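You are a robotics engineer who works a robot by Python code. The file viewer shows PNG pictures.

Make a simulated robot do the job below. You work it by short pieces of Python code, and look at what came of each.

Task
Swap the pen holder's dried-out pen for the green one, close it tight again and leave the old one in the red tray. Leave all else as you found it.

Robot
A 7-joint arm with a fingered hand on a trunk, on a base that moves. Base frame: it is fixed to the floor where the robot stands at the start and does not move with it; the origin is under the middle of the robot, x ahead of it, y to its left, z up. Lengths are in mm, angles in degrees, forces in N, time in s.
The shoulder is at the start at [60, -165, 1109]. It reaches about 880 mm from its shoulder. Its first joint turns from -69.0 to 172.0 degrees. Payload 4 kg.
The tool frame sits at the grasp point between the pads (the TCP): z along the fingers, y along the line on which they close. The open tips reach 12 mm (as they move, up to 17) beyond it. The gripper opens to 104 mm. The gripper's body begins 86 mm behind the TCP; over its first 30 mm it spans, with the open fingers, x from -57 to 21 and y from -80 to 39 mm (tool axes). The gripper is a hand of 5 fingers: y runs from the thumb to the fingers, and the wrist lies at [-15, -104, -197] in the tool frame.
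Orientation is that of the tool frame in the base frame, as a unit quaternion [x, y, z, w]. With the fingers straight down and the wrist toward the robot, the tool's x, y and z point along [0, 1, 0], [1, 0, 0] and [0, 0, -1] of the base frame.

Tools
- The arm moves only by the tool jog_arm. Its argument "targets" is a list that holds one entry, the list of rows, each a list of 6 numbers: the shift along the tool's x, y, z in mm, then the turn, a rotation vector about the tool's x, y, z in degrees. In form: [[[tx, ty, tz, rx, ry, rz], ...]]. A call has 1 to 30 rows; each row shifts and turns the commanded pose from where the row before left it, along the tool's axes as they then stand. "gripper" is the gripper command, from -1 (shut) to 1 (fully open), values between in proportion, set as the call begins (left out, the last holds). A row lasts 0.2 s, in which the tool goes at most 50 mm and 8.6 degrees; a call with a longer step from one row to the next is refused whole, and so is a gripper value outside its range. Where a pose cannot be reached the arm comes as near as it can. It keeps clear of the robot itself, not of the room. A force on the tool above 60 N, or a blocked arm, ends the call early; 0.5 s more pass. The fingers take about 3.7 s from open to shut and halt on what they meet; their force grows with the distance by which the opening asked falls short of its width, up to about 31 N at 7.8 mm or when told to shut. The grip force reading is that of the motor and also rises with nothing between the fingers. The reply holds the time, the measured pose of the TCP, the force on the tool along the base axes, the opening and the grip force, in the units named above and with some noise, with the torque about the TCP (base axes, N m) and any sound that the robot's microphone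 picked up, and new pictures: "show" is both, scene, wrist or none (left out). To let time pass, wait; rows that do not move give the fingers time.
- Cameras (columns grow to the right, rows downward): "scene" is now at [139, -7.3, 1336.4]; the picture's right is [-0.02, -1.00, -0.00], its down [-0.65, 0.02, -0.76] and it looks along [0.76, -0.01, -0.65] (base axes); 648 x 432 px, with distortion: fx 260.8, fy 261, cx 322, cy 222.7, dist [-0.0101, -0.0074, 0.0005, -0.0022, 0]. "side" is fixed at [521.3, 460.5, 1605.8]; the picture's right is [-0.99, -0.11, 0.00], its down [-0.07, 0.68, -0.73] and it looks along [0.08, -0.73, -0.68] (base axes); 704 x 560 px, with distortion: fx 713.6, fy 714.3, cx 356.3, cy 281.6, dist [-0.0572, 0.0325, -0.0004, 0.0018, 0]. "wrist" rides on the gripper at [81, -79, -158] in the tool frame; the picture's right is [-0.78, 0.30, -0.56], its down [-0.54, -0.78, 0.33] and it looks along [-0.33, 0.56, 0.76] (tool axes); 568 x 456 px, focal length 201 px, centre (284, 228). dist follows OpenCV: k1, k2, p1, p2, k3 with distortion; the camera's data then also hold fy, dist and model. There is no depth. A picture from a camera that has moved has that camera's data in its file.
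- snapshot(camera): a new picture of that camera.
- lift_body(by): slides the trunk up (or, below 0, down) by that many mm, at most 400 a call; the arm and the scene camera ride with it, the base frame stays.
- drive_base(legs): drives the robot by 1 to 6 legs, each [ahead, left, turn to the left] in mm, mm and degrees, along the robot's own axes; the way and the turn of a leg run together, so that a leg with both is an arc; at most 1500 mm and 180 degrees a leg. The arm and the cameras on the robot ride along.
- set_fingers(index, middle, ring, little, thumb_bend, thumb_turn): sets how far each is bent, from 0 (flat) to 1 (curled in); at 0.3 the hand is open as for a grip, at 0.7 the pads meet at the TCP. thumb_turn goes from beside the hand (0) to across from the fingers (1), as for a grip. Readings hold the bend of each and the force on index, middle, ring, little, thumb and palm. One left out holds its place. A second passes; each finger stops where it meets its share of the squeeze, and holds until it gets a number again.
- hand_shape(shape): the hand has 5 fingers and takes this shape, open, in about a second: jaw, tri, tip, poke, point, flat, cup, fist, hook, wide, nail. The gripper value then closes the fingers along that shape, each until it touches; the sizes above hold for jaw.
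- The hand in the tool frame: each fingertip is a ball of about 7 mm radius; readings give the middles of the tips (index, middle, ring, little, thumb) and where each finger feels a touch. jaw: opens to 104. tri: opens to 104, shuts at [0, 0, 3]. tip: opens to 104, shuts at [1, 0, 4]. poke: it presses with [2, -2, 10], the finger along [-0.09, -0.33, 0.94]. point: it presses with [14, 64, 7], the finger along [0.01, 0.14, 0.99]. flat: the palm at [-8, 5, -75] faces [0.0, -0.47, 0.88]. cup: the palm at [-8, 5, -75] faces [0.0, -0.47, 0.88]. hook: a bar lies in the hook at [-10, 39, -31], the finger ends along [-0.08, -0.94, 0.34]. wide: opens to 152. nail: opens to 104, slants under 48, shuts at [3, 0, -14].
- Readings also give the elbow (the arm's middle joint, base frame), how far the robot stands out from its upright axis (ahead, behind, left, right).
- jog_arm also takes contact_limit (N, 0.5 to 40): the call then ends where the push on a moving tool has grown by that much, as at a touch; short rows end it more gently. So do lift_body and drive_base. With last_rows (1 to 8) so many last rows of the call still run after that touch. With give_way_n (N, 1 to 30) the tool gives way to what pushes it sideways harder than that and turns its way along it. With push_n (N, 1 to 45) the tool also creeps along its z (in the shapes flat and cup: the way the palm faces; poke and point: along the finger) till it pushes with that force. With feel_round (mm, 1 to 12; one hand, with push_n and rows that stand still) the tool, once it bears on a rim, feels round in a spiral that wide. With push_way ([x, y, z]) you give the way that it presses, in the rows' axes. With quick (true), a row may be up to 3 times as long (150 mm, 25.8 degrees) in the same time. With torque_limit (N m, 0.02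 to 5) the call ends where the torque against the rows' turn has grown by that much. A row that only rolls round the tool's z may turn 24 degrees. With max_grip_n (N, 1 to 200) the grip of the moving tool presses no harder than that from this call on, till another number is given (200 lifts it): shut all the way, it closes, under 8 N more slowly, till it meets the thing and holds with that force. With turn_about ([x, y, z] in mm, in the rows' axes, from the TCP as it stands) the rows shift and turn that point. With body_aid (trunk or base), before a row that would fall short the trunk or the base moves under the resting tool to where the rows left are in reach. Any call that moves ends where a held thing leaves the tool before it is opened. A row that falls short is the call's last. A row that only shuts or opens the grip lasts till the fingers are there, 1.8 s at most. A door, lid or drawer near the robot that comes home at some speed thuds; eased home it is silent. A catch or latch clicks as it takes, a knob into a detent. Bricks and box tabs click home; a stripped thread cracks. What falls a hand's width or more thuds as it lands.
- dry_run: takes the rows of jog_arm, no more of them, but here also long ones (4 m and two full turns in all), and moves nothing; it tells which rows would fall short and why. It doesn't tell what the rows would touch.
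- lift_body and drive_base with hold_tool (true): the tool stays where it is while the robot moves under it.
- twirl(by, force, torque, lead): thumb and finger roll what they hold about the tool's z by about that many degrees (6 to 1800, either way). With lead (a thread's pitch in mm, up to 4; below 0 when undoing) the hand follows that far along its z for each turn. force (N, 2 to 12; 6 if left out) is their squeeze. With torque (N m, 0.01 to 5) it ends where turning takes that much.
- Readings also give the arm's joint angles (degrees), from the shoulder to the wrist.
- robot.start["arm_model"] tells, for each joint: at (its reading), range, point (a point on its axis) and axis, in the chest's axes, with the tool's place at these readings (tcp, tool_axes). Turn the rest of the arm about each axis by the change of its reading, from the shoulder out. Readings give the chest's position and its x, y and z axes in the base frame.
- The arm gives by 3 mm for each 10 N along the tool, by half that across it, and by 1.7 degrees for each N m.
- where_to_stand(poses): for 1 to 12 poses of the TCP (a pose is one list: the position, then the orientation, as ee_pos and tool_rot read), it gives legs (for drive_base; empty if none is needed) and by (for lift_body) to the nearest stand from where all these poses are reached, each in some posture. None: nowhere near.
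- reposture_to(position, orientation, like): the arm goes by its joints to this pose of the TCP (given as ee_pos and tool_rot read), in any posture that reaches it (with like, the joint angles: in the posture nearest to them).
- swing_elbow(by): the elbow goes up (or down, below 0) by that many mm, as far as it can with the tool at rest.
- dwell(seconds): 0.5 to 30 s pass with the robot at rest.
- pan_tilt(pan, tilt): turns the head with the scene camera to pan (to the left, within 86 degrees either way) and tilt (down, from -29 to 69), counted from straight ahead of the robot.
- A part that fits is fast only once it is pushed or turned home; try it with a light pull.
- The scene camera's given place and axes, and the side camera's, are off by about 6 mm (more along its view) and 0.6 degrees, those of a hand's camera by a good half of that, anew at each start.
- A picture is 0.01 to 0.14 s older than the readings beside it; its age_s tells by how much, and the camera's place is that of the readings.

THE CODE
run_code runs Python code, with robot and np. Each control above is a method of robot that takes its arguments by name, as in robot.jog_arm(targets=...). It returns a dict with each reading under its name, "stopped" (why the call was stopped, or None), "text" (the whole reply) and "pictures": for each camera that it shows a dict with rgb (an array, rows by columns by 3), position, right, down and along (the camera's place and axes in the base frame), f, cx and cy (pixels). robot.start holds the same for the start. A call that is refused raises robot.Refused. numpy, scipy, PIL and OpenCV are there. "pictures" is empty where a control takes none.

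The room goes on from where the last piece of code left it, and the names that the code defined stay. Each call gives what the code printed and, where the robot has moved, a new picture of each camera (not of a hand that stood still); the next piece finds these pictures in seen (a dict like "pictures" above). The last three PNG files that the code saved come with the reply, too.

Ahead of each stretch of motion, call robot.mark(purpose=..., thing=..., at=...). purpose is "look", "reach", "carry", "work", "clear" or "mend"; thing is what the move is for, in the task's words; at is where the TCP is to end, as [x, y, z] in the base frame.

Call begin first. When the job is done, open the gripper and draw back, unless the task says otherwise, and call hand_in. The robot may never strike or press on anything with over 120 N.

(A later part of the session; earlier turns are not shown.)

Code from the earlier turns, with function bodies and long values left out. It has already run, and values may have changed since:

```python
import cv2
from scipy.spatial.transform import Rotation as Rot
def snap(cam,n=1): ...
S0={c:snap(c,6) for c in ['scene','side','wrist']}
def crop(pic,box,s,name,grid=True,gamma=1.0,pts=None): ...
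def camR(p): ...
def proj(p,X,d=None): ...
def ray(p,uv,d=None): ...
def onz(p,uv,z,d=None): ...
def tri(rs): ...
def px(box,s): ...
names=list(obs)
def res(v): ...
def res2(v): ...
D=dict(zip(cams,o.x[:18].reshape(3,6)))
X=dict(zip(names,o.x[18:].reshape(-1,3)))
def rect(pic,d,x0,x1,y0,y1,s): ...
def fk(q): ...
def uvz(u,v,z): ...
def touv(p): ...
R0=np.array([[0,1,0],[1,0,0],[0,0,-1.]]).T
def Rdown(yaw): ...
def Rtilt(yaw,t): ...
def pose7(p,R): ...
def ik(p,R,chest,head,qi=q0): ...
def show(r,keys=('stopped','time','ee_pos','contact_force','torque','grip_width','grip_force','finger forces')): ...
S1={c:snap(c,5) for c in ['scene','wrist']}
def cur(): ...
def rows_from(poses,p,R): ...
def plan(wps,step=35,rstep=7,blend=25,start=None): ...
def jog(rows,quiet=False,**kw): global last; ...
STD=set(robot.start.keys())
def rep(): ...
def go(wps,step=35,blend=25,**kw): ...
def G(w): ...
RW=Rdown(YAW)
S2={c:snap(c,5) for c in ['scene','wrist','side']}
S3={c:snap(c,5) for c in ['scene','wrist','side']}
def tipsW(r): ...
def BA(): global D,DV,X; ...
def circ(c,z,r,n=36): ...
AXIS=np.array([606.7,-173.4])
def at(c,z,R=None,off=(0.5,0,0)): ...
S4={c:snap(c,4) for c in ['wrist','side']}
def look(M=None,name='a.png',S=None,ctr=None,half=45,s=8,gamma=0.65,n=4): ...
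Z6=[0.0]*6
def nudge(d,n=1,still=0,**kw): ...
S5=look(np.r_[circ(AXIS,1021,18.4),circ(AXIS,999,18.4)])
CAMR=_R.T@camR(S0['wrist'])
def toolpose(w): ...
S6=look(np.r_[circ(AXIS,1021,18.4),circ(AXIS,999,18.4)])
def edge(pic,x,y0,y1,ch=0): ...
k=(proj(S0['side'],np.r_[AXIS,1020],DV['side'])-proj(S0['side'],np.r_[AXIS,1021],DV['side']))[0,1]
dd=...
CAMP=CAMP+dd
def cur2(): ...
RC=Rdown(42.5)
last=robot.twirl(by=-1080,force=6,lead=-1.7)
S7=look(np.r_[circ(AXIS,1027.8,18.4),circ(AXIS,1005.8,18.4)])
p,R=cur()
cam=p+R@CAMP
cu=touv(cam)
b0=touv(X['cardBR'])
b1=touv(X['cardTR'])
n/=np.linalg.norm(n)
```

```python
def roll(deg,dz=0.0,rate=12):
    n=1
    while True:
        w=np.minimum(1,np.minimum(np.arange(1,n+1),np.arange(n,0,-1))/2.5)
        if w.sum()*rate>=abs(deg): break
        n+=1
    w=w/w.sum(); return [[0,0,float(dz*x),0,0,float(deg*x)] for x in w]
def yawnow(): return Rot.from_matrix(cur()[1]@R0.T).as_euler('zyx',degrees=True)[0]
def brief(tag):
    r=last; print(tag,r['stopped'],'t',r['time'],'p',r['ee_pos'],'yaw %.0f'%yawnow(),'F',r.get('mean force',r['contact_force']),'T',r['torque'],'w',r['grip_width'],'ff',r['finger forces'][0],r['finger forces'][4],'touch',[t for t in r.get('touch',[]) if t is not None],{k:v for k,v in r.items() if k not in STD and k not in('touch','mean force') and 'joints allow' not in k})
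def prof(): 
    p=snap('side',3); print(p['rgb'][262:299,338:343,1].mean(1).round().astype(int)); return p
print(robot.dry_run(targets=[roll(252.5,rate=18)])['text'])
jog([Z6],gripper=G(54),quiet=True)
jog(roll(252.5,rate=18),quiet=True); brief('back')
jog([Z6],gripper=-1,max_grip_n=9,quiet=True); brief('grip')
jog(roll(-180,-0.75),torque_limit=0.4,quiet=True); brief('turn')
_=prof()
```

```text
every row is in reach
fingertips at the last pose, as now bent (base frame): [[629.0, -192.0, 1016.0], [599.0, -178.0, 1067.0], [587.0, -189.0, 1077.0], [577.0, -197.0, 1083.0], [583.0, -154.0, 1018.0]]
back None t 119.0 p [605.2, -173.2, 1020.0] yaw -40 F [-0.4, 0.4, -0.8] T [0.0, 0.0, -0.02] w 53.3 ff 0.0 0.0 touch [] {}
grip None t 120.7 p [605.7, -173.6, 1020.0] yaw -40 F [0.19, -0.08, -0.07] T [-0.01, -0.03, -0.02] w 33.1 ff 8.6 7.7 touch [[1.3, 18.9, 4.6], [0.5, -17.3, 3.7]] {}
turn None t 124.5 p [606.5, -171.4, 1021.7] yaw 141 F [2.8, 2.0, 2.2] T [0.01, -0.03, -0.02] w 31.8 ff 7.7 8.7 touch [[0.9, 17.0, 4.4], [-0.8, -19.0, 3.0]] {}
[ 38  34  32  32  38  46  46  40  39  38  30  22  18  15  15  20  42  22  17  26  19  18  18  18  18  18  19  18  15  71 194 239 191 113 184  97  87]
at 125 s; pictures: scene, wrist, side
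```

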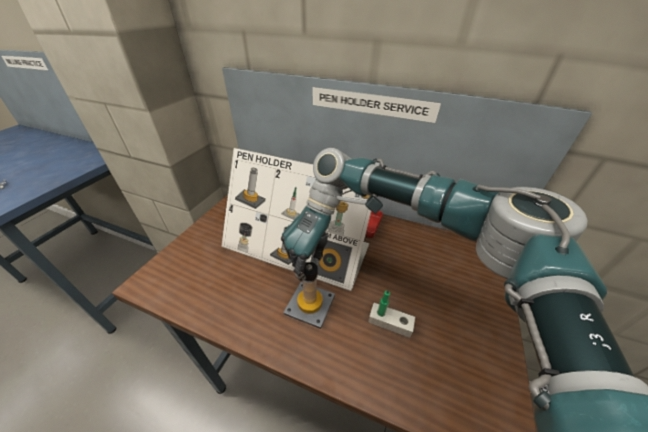

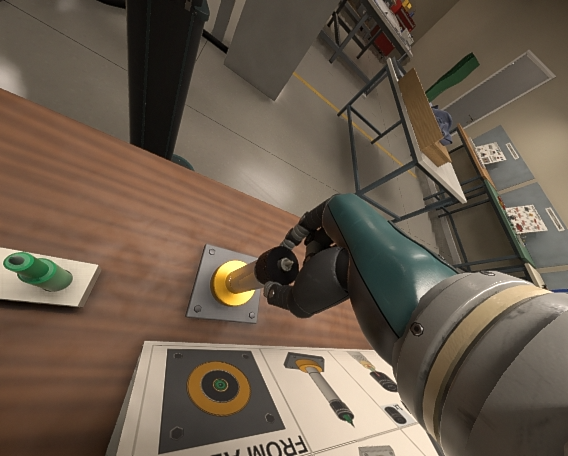

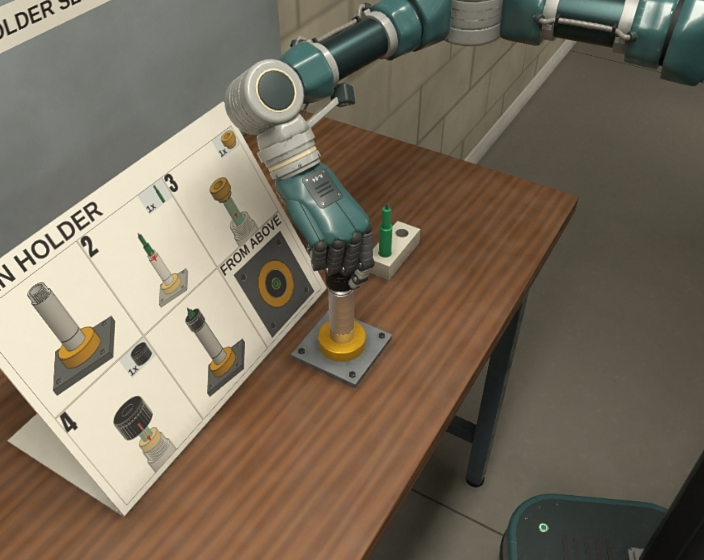

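```python
def withshift(rows,d):
    # add a base-frame shift, spread over the rolling rows
    p,R=cur(); out=[]; n=len(rows)
    for r in rows:
        t=np.array(r[:3])+R.T@np.array(d,float)/n
        out.append([float(x) for x in t]+list(r[3:])); R=R@Rot.from_rotvec(np.radians(r[3:])).as_matrix()
    return out
def undo_stroke(d=(0,0,0),back=180,fwd=180,pull=0.0):
    nudge(d,gripper=G(52),quiet=True)
    if last['grip_width']<46: jog([Z6],quiet=True)
    jog(roll(back,rate=18),quiet=True); brief('back')
    jog([Z6],gripper=-1,max_grip_n=9,quiet=True); brief('grip')
    jog(roll(-fwd,-fwd/240-pull)+([Z6]*2 if pull else []),torque_limit=0.4,quiet=True); brief('turn')
    return prof()
for i in range(3):
    _=undo_stroke((0.8,-0.4,0.3) if i==0 else (0,0,0))
    if last['stopped']: break
```

```text
back None t 129.9 p [608.7, -174.0, 1020.3] yaw -40 F [0.6, 0.6, 0.3] T [0.01, 0.0, 0.01] w 52.3 ff 0.0 0.0 touch [] {}
grip None t 131.6 p [607.9, -174.3, 1020.1] yaw -40 F [-0.2, -0.04, -0.06] T [-0.03, 0.02, 0.03] w 32.3 ff 8.3 8.3 touch [[-0.1, 16.4, 3.9], [0.0, -18.5, 3.4]] {}
turn None t 135.4 p [607.6, -174.1, 1020.2] yaw 140 F [-1.2, 1.5, 1.0] T [-0.05, 0.04, 0.04] w 30.0 ff 8.6 7.5 touch [[-0.4, 18.2, 3.5], [-1.2, -17.5, 3.1]] {}
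[ 33  30  31  35  44  63  50  40  45  34  25  22  17  15  15  20  42  23  17  20  18  19  18  18  19  19  19  18  15  70 191 237 192 112 184  98  88]
back None t 140.1 p [608.4, -174.1, 1020.0] yaw -40 F [0.4, -0.3, -0.4] T [-0.02, -0.01, 0.02] w 51.7 ff 0.0 0.1 touch [] {}
grip None t 141.8 p [608.3, -174.5, 1019.7] yaw -40 F [0.2, -0.1, 0.03] T [0.01, -0.01, 0.0] w 29.3 ff 9.4 8.6 touch [[0.6, 16.3, 4.0], [0.0, -20.3, 2.6]] {}
turn None t 145.6 p [607.5, -174.1, 1019.7] yaw 140 F [-0.8, 2.8, 1.0] T [-0.01, 0.02, -0.03] w 29.0 ff 10.8 8.0 touch [[-1.3, 18.2, 4.2], [-1.0, -18.0, 2.8]] {}
[ 35  33  31  35  40  53  46  39  41  38  26  22  20  15  15  21  42  21  17  25  19  18  18  18  18  19  19  18  19  91 222 238 190 113 187  98  88]
back None t 150.1 p [607.2, -175.9, 1021.0] yaw -40 F [0.4, 0.1, 0.6] T [-0.02, 0.03, -0.02] w 51.9 ff 0.0 0.1 touch [] {}
grip None t 151.8 p [607.4, -176.1, 1020.8] yaw -40 F [-0.16, 0.09, -0.01] T [-0.01, -0.01, -0.01] w 33.3 ff 8.2 8.1 touch [[0.0, 16.2, 4.1], [-0.9, -19.3, 3.0]] {}
turn None t 155.7 p [607.2, -176.0, 1021.0] yaw 140 F [-1.5, 2.3, -0.1] T [-0.02, -0.04, 0.02] w 30.0 ff 9.7 7.2 touch [[-0.6, 18.5, 4.2], [-0.7, -17.7, 2.8]] {}
[ 32  28  32  35  48  70  52  44  42  29  22  20  16  16  16  22  44  23  17  25  19  18  19  18  19  19  19  18  18  81 208 236 191 113 187  98  87]
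at 156 s; pictures: scene, wrist, side
```

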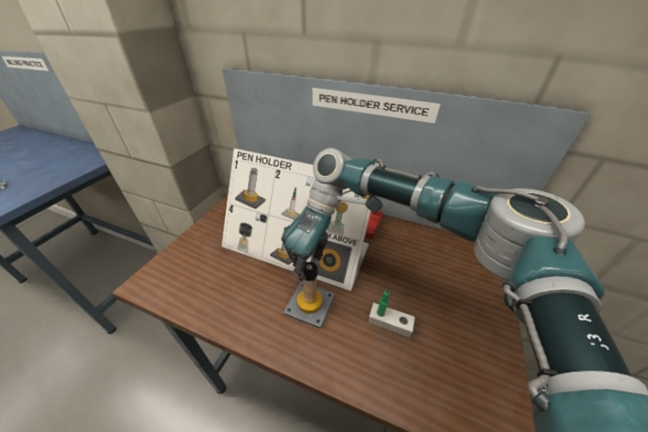

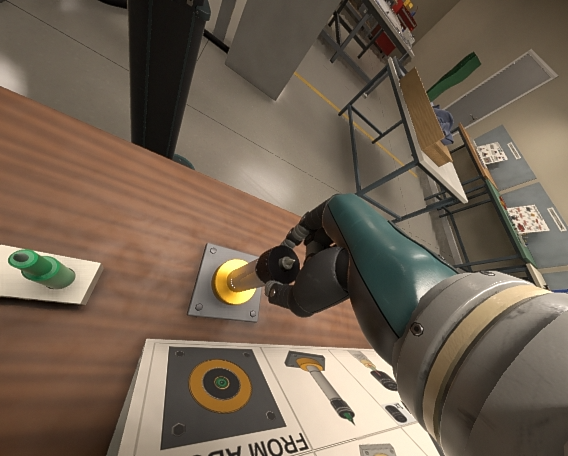

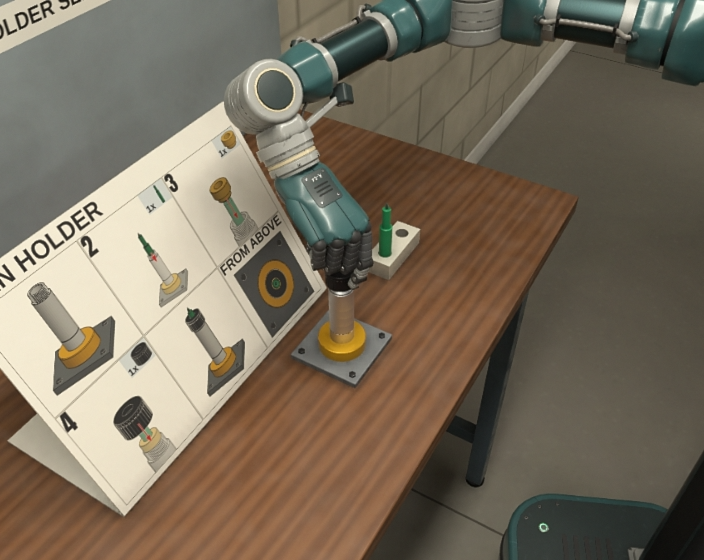

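```python
robot.mark(purpose='carry',thing="pen holder's cap",at=[500,-180,897])
p,R=cur(); 
rows=rows_from([(p+[-0.4,2.0,1.0],R),(p+[-0.5,2.3,4],R),(p+[-0.5,2.3,8],R)],p,R)
jog(rows,contact_limit=4,quiet=True); brief('lift'); _=prof()
_=look()
```

```text
lift None t 156.8 p [607.4, -172.2, 1028.1] yaw 140 F [-0.6, -0.1, -0.6] T [-0.03, -0.01, 0.02] w 30.3 ff 8.2 8.3 touch [[-0.4, 17.8, 3.8], [-1.4, -17.9, 2.4]] {}
[ 43  44  41  44  44  33  24  21  15  15  16  33  26  16  24  30  18  18  18  18  19  19  19  18  18  73 171 202 212 224 238 247 203 115 193  99  88]
wrist (235, 219, 325, 309)
side (295, 223, 385, 313)
at 157 s; pictures: scene, wrist, side, a.png
```

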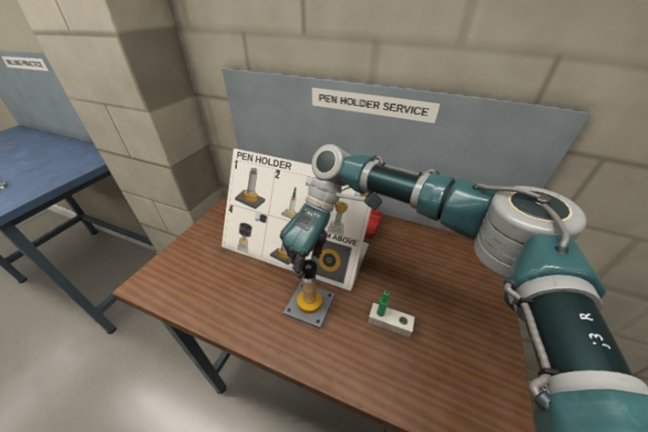

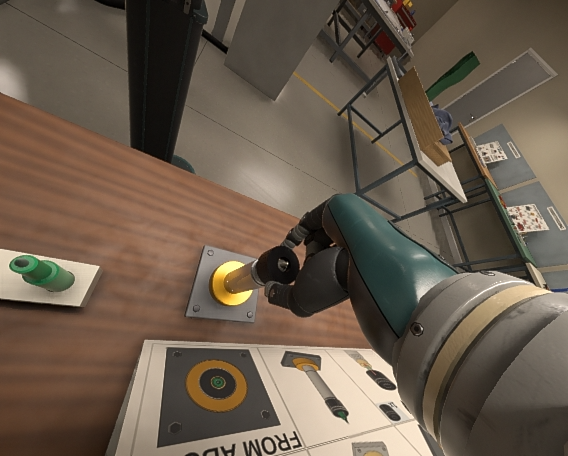

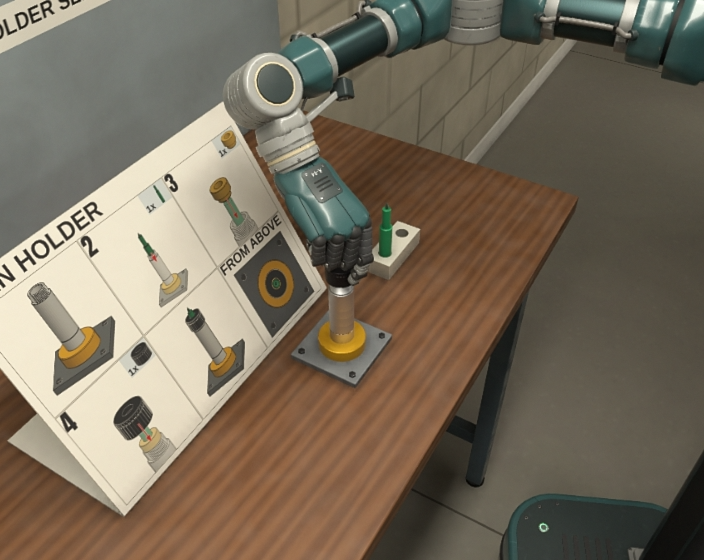

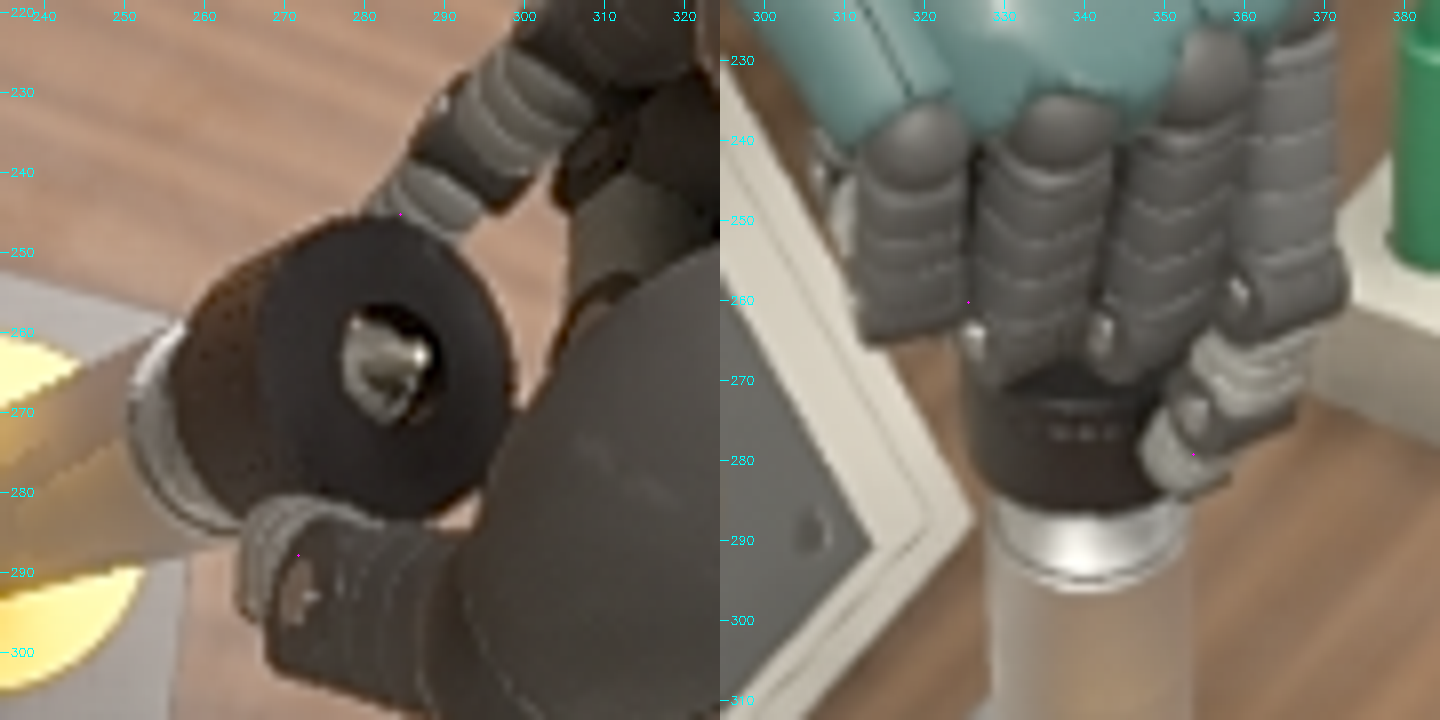

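```python
PC=uvz(528,35,0)[:2]; print(PC)
p,R=cur2()
rows=plan([(np.r_[AXIS+[0.3,0.3],1072],R)],step=18,start=(p,R))
rows2=plan([(np.r_[PC+[15,0],1050],Rdown(60)),(np.r_[PC,960],RW),(np.r_[PC,907],RW)],step=35,rstep=8,start=(np.r_[AXIS+[0.3,0.3],1072],R))
print(len(rows),len(rows2),robot.dry_run(targets=[rows+rows2])['text'])
jog(rows+rows2)
S8=look(np.r_[circ(PC,882,18.4)])
_=look(np.r_[circ(AXIS,1010,14),circ(AXIS,1018,12)],S=S8,ctr=np.r_[AXIS,1015],name='b.png',half=35,s=10)
```

```text
[ 496.27 -183.65]
5 18 every row is in reach
fingertips at the last pose, as now bent (base frame): [[517.0, -174.0, 903.0], [498.0, -192.0, 966.0], [503.0, -208.0, 973.0], [507.0, -219.0, 977.0], [475.0, -194.0, 903.0]]
{'stopped': None, 'time': 162.1, 'ee_pos': [495.0, -181.5, 906.7], 'contact_force': [0.1, 0.2, -0.1], 'torque': [0.01, -0.02, 0.01], 'grip_width': 31.0, 'grip_force': 9.0, 'finger forces': [8.1, 0.0, 0.0, 0.1, 8.1, 0.0]}
   ypr [25.    0.13  0.22] tips [[0.3, 21.8, 4.2], [-1.2, -24.1, 2.6]] {'touch': [[0.1, 16.9, 3.8], None, None, None, [-1.9, -17.6, 3.2]], "joints allow a turn about the tool's z of": [100.0, -50.0]}
wrist (236, 218, 326, 308)
side (381, 292, 471, 382)
wrist (379, 125, 449, 195)
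side (305, 240, 375, 310)
at 162 s; pictures: scene, wrist, side, a.png, b.png
```

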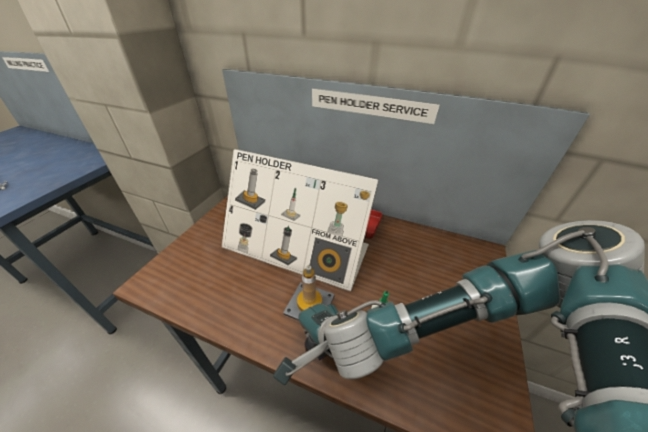

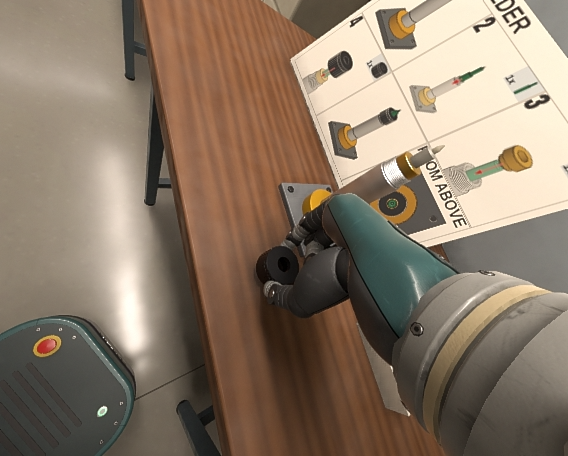

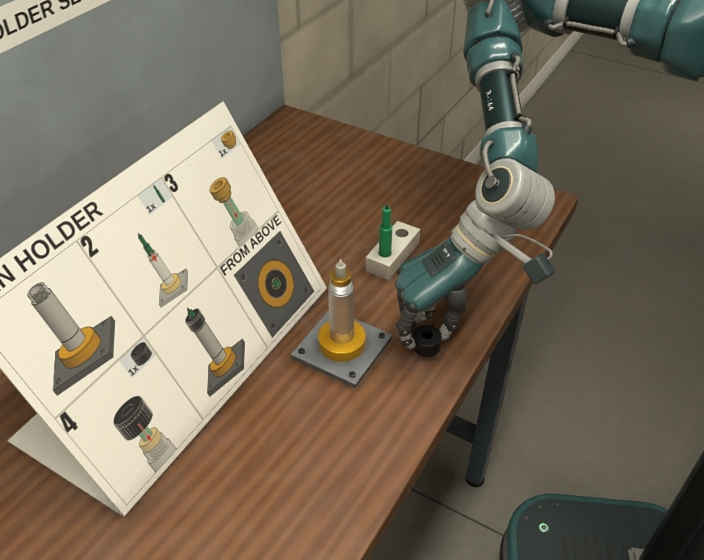

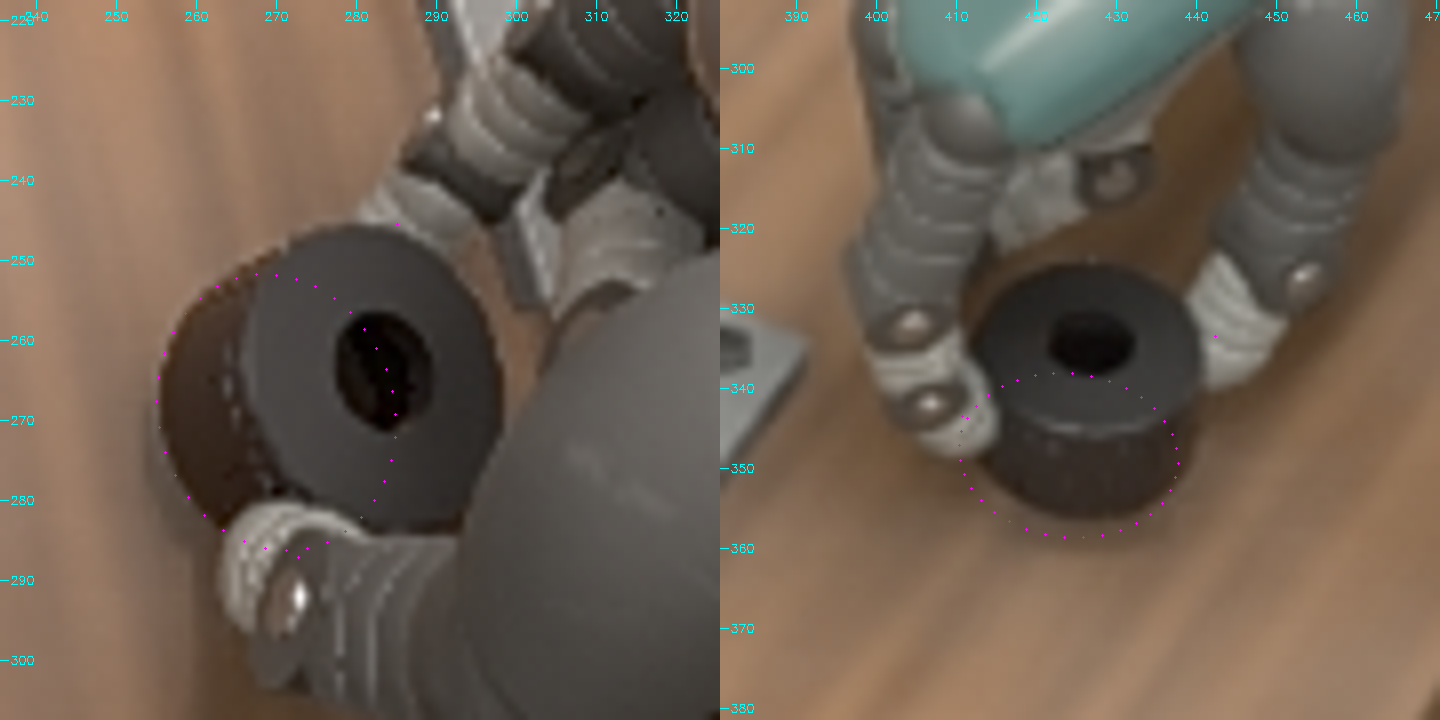

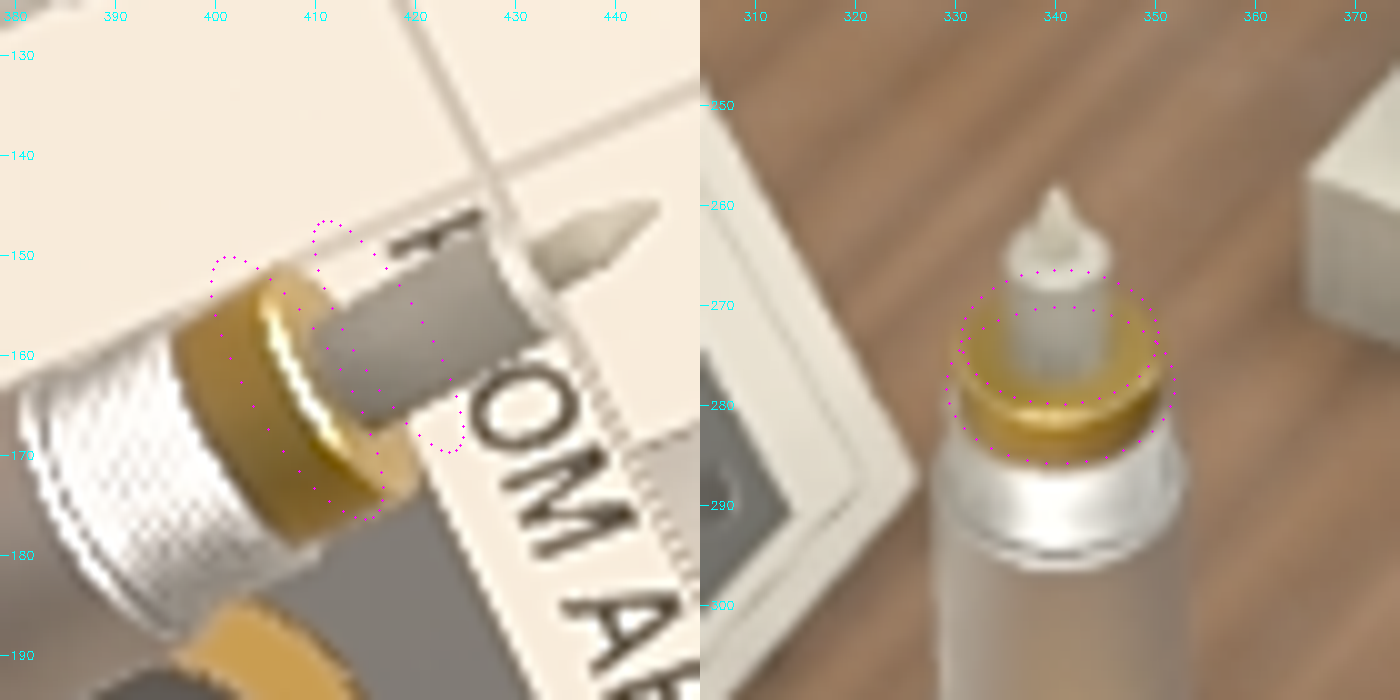

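```python
jog([[0,0,2.0,0,0,0]]*3+[[0,0,1.2,0,0,0]]*8,contact_limit=2.0)
S9=look(); print(toolpose(S9['wrist'])[0])
```

```text
{'stopped': "stopped in row 9: the force on the tool changed by as much as was asked; the commanded pose now lies on the row's line, as far along as the tool got", 'time': 164.3, 'ee_pos': [497.2, -183.2, 897.3], 'contact_force': [-0.4, 0.1, 1.4], 'torque': [-0.01, 0.0, 0.0], 'grip_width': 31.1, 'grip_force': 9.2, 'finger forces': [8.3, 0.0, 0.0, 0.0, 8.6, 0.1]}
   ypr [25.    0.04  0.16] tips [[0.3, 21.8, 4.2], [-1.2, -24.1, 2.6]] {'touch': [[0.6, 16.9, 3.6], None, None, None, [-1.0, -19.0, 2.9]], "joints allow a turn about the tool's z of": [100.0, -50.0], 'stopped in row 9': "the force on the tool changed by as much as was asked; the commanded pose now lies on the row's line, as far along as the tool got"}
wrist (237, 218, 327, 308)
side (379, 296, 469, 386)
[ 495.66 -183.39  896.79]
at 164 s; pictures: scene, wrist, side, a.png
```

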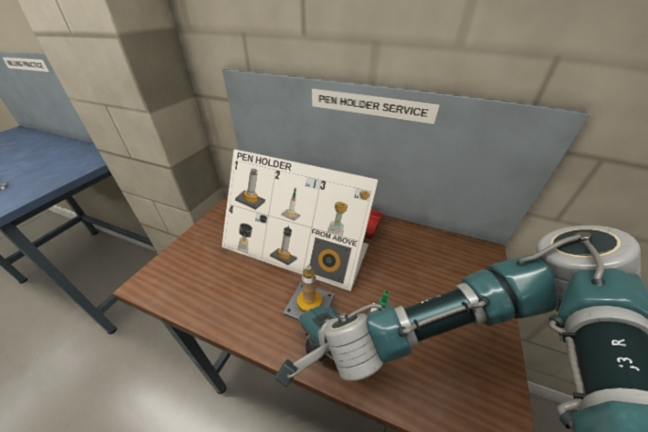

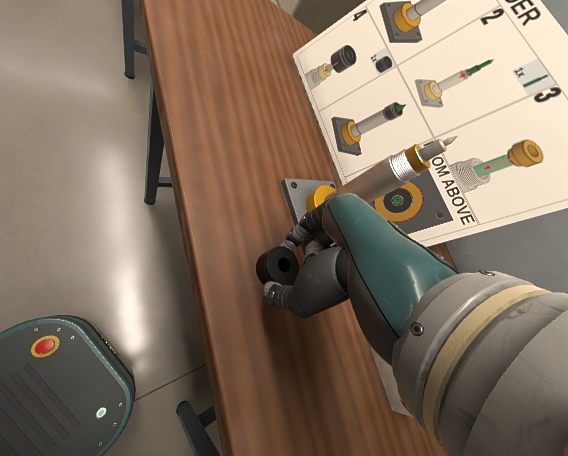

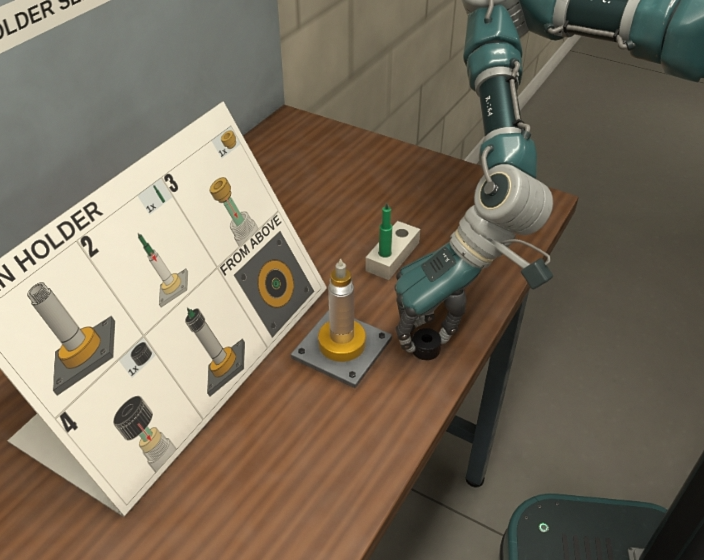

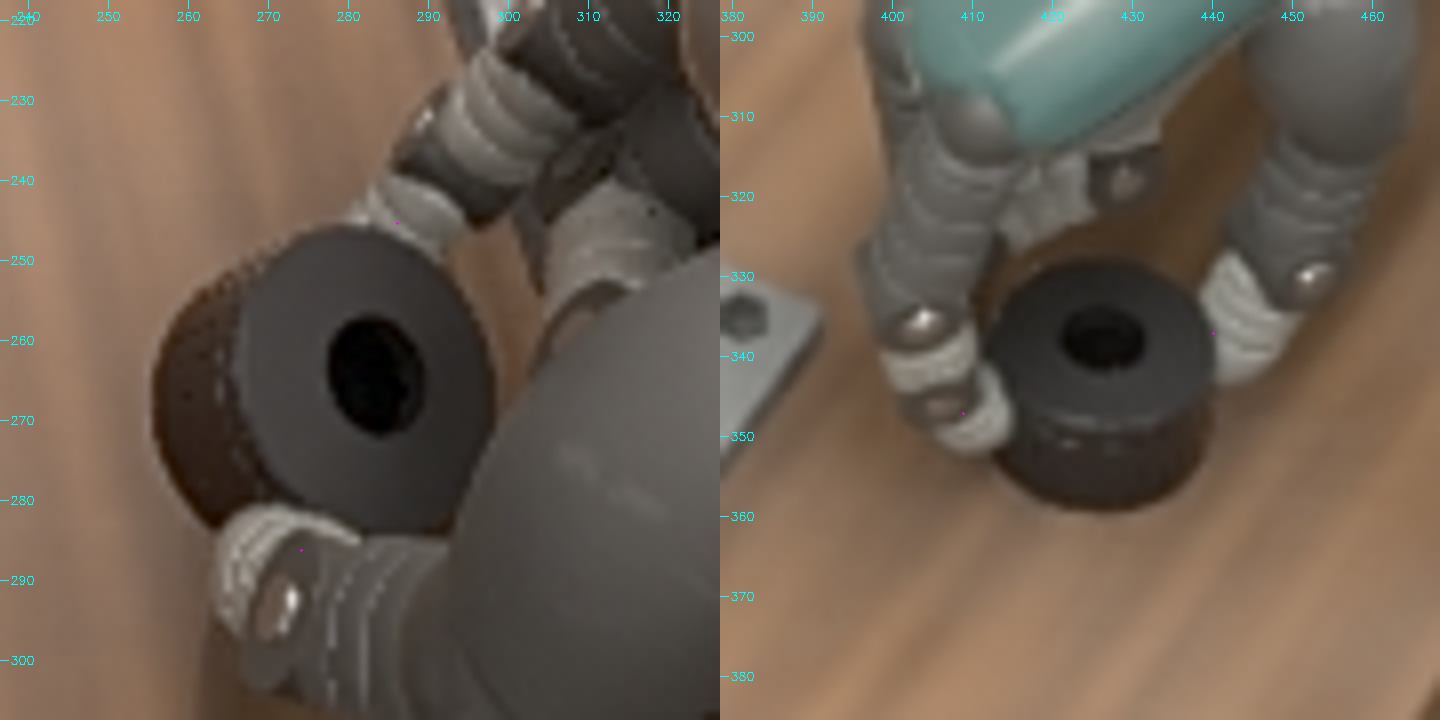

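```python
CAPPOSE=cur2(); print(CAPPOSE[0])
robot.mark(purpose='clear',thing="pen holder's cap",at=[496,-183,960])
jog([Z6],gripper=G(50),quiet=True); brief('open')
Scap=look(name='c.png')
robot.mark(purpose='reach',thing="pen holder's brass collet",at=[607,-174,1017])
p,R=cur2()
rows=plan([(np.r_[p[:2],1000],RW),(np.r_[p[:2]+[35,3],1075],RW),(at(AXIS,1075,off=(0,0,0)),RW),(at(AXIS,1050,off=(0,0,0)),RW)],step=35,blend=18,start=(p,R))
jog(rows,quiet=True); brief('over')
p,R=cur2()
jog(plan([(at(AXIS,1016.8,off=(0,0,0)),RW)],step=16,start=(p,R)),gripper=G(36))
S10=look(np.r_[circ(AXIS,1007.5,14),circ(AXIS,1016.2,12)],half=35,s=10); print(toolpose(S10['wrist'])[0])
```

```text
[ 496.2  -183.33  896.97]
open None t 166.0 p [497.2, -183.2, 896.9] yaw 25 F [0.15, -0.04, 0.59] T [-0.02, 0.01, 0.01] w 49.8 ff 0.1 0.1 touch [] {}
wrist (237, 218, 327, 308)
side (379, 296, 469, 386)
over None t 168.5 p [605.7, -171.9, 1049.3] yaw 25 F [-0.3, -0.2, -0.1] T [0.01, 0.03, 0.01] w 49.7 ff 0.0 0.0 touch [] {}
{'stopped': None, 'time': 169.8, 'ee_pos': [607.3, -174.6, 1018.3], 'contact_force': [0.5, 0.4, 0.0], 'torque': [0.01, 0.0, 0.03], 'grip_width': 35.5, 'grip_force': 0.0, 'finger forces': [0.1, 0.0, 0.1, 0.1, 0.1, 0.0]}
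   ypr [25.   -0.25 -0.03] tips [[0.7, 24.8, 4.1], [-1.2, -25.4, 3.4]] {"joints allow a turn about the tool's z of": [150.0, -210.0]}
wrist (248, 228, 318, 298)
side (305, 237, 375, 307)
[ 605.27 -174.25 1018.28]
at 170 s; pictures: scene, wrist, side, c.png, a.png
```

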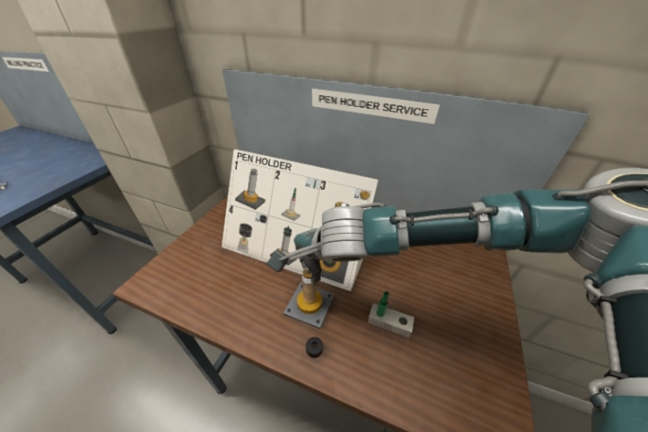

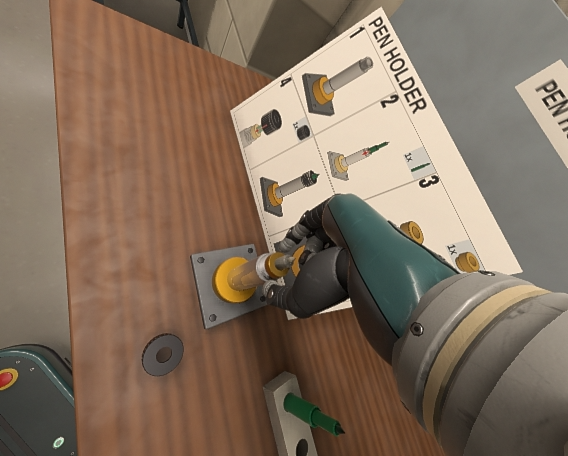

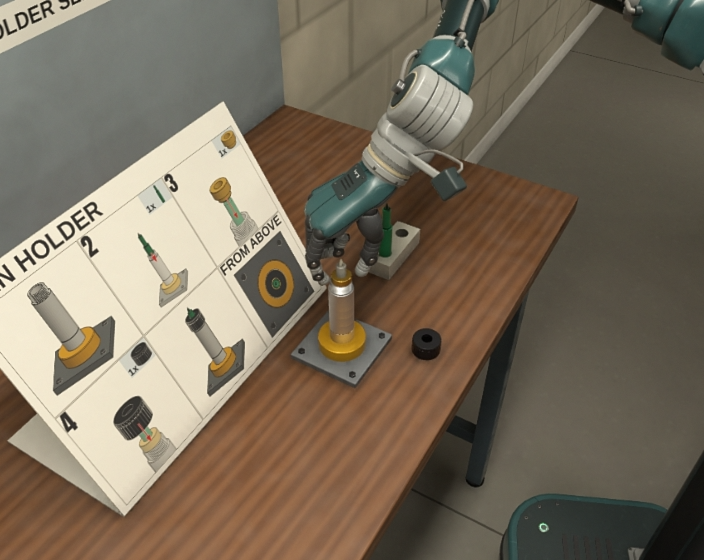

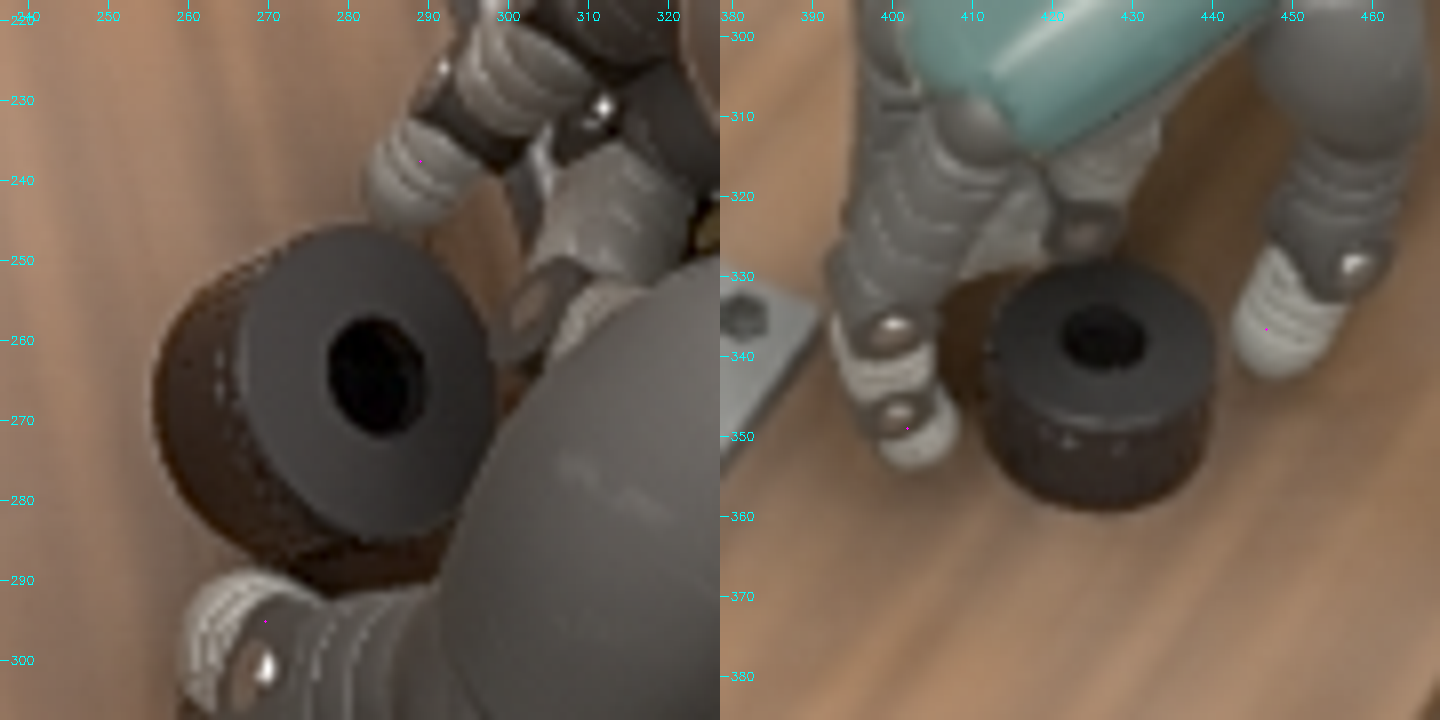

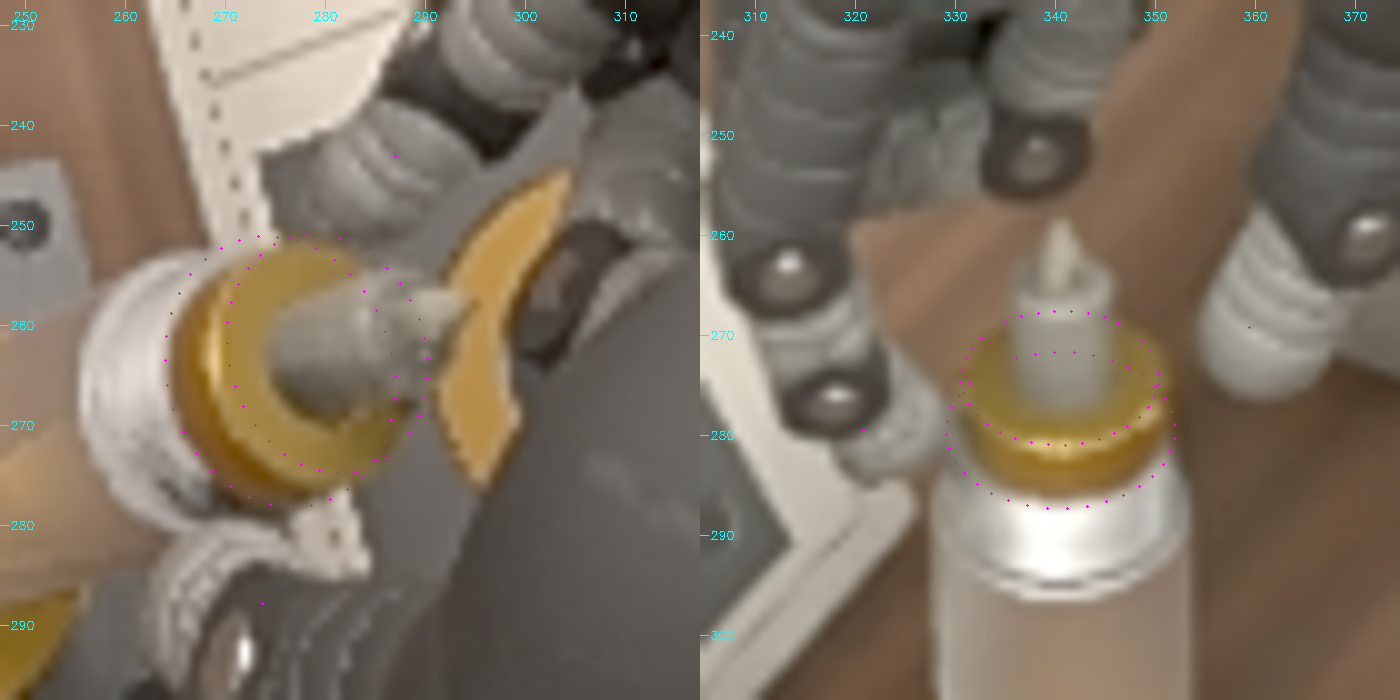

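```python
def wcam(R,p=np.zeros(3)):
    M=R@CAMR; return dict(position=p+R@CAMP,right=M[:,0],down=M[:,1],along=M[:,2],f=200.6,cx=284.0,cy=228.0)
allS=[S1,S2,S3,S4,S5,S6,S7,S8,S9,Scap,S10]
cp=[Rot.from_quat(S['r']['tool_rot']).as_matrix().T@(S['wrist']['position']-np.array(S['r']['ee_pos'])) for S in allS]
print(np.array(cp),np.mean(cp,0))
cr=Rot.from_matrix([Rot.from_quat(S['r']['tool_rot']).as_matrix().T@camR(S['wrist']) for S in allS]); print((cr.mean().inv()*cr).as_rotvec(degrees=True).std(0))
CAMR=cr.mean().as_matrix(); CAMP=np.clip(np.mean(cp,0),[80.5,-79.5,-158.5],[81.5,-78.5,-157.5]); print(CAMP)
def locate(S,Pw,uv_w,uv_i,uv_t):
    R=Rot.from_quat(S['r']['tool_rot']).as_matrix(); ft=np.array(S['r']['fingertips'])
    c,v=ray(wcam(R),uv_w,D['wrist']); rs=[(Pw-c,v),(Pw-c,v)]
    for uv,t in ((uv_i,ft[0]),(uv_t,ft[4])):
        c,v=ray(S['side'],uv,DV['side']); rs.append((c-R@t,v))
    p=tri(rs); return p,[np.linalg.norm(np.cross(p-c,v)).round(2) for c,v in rs]
print(locate(S10,np.r_[AXIS,1016.2],(278.4,263.9),(323.0,279.0),(361.2,269.5)))
print(locate(S4,X['otip'],(299.2,257.8),(312.75,285.5),(368.9,271.1)),S4['r']['ee_pos'])
print(locate(S6,X['otip'],(296.8,260),(318.6,287.4),(360,265.8)),S6['r']['ee_pos'])
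```

```text
[[  82.88  -78.24 -159.29]
 [  81.99  -78.61 -158.13]
 [  81.66  -75.83 -158.55]
 [  83.16  -78.78 -158.58]
 [  81.07  -78.02 -158.32]
 [  81.73  -77.67 -157.41]
 [  83.01  -79.28 -158.15]
 [  80.37  -77.22 -155.71]
 [  82.47  -79.27 -157.82]
 [  82.79  -79.3  -157.6 ]
 [  83.71  -79.35 -158.1 ]] [  82.26  -78.33 -157.97]
[0.07 0.08 0.06]
[  81.5   -78.5  -157.97]
(array([ 605.34, -172.58, 1021.65]), [np.float64(1.11), np.float64(1.11), np.float64(1.1), np.float64(1.43)])
(array([ 606.4 , -171.95, 1015.24]), [np.float64(0.46), np.float64(0.46), np.float64(0.42), np.float64(0.74)]) [608.4, -174.2, 1012.6]
(array([ 607.09, -170.92, 1018.73]), [np.float64(0.19), np.float64(0.19), np.float64(0.94), np.float64(0.98)]) [608.0, -172.1, 1016.2]
at 170 s; pictures: none, as the robot has not moved
```

```python
CAMP=np.mean(cp,0)
XA=np.array([X[n] for n in names])
crop(S7['wrist'],(160,115,310,335),6,'a.png',gamma=0.7)
crop(S9['wrist'],(270,120,470,230),7,'b.png',gamma=0.9)
crop(S10['wrist'],(180,235,355,456),6,'c.png',gamma=0.7)
```

```text
at 170 s; pictures: a.png, b.png, c.png
```

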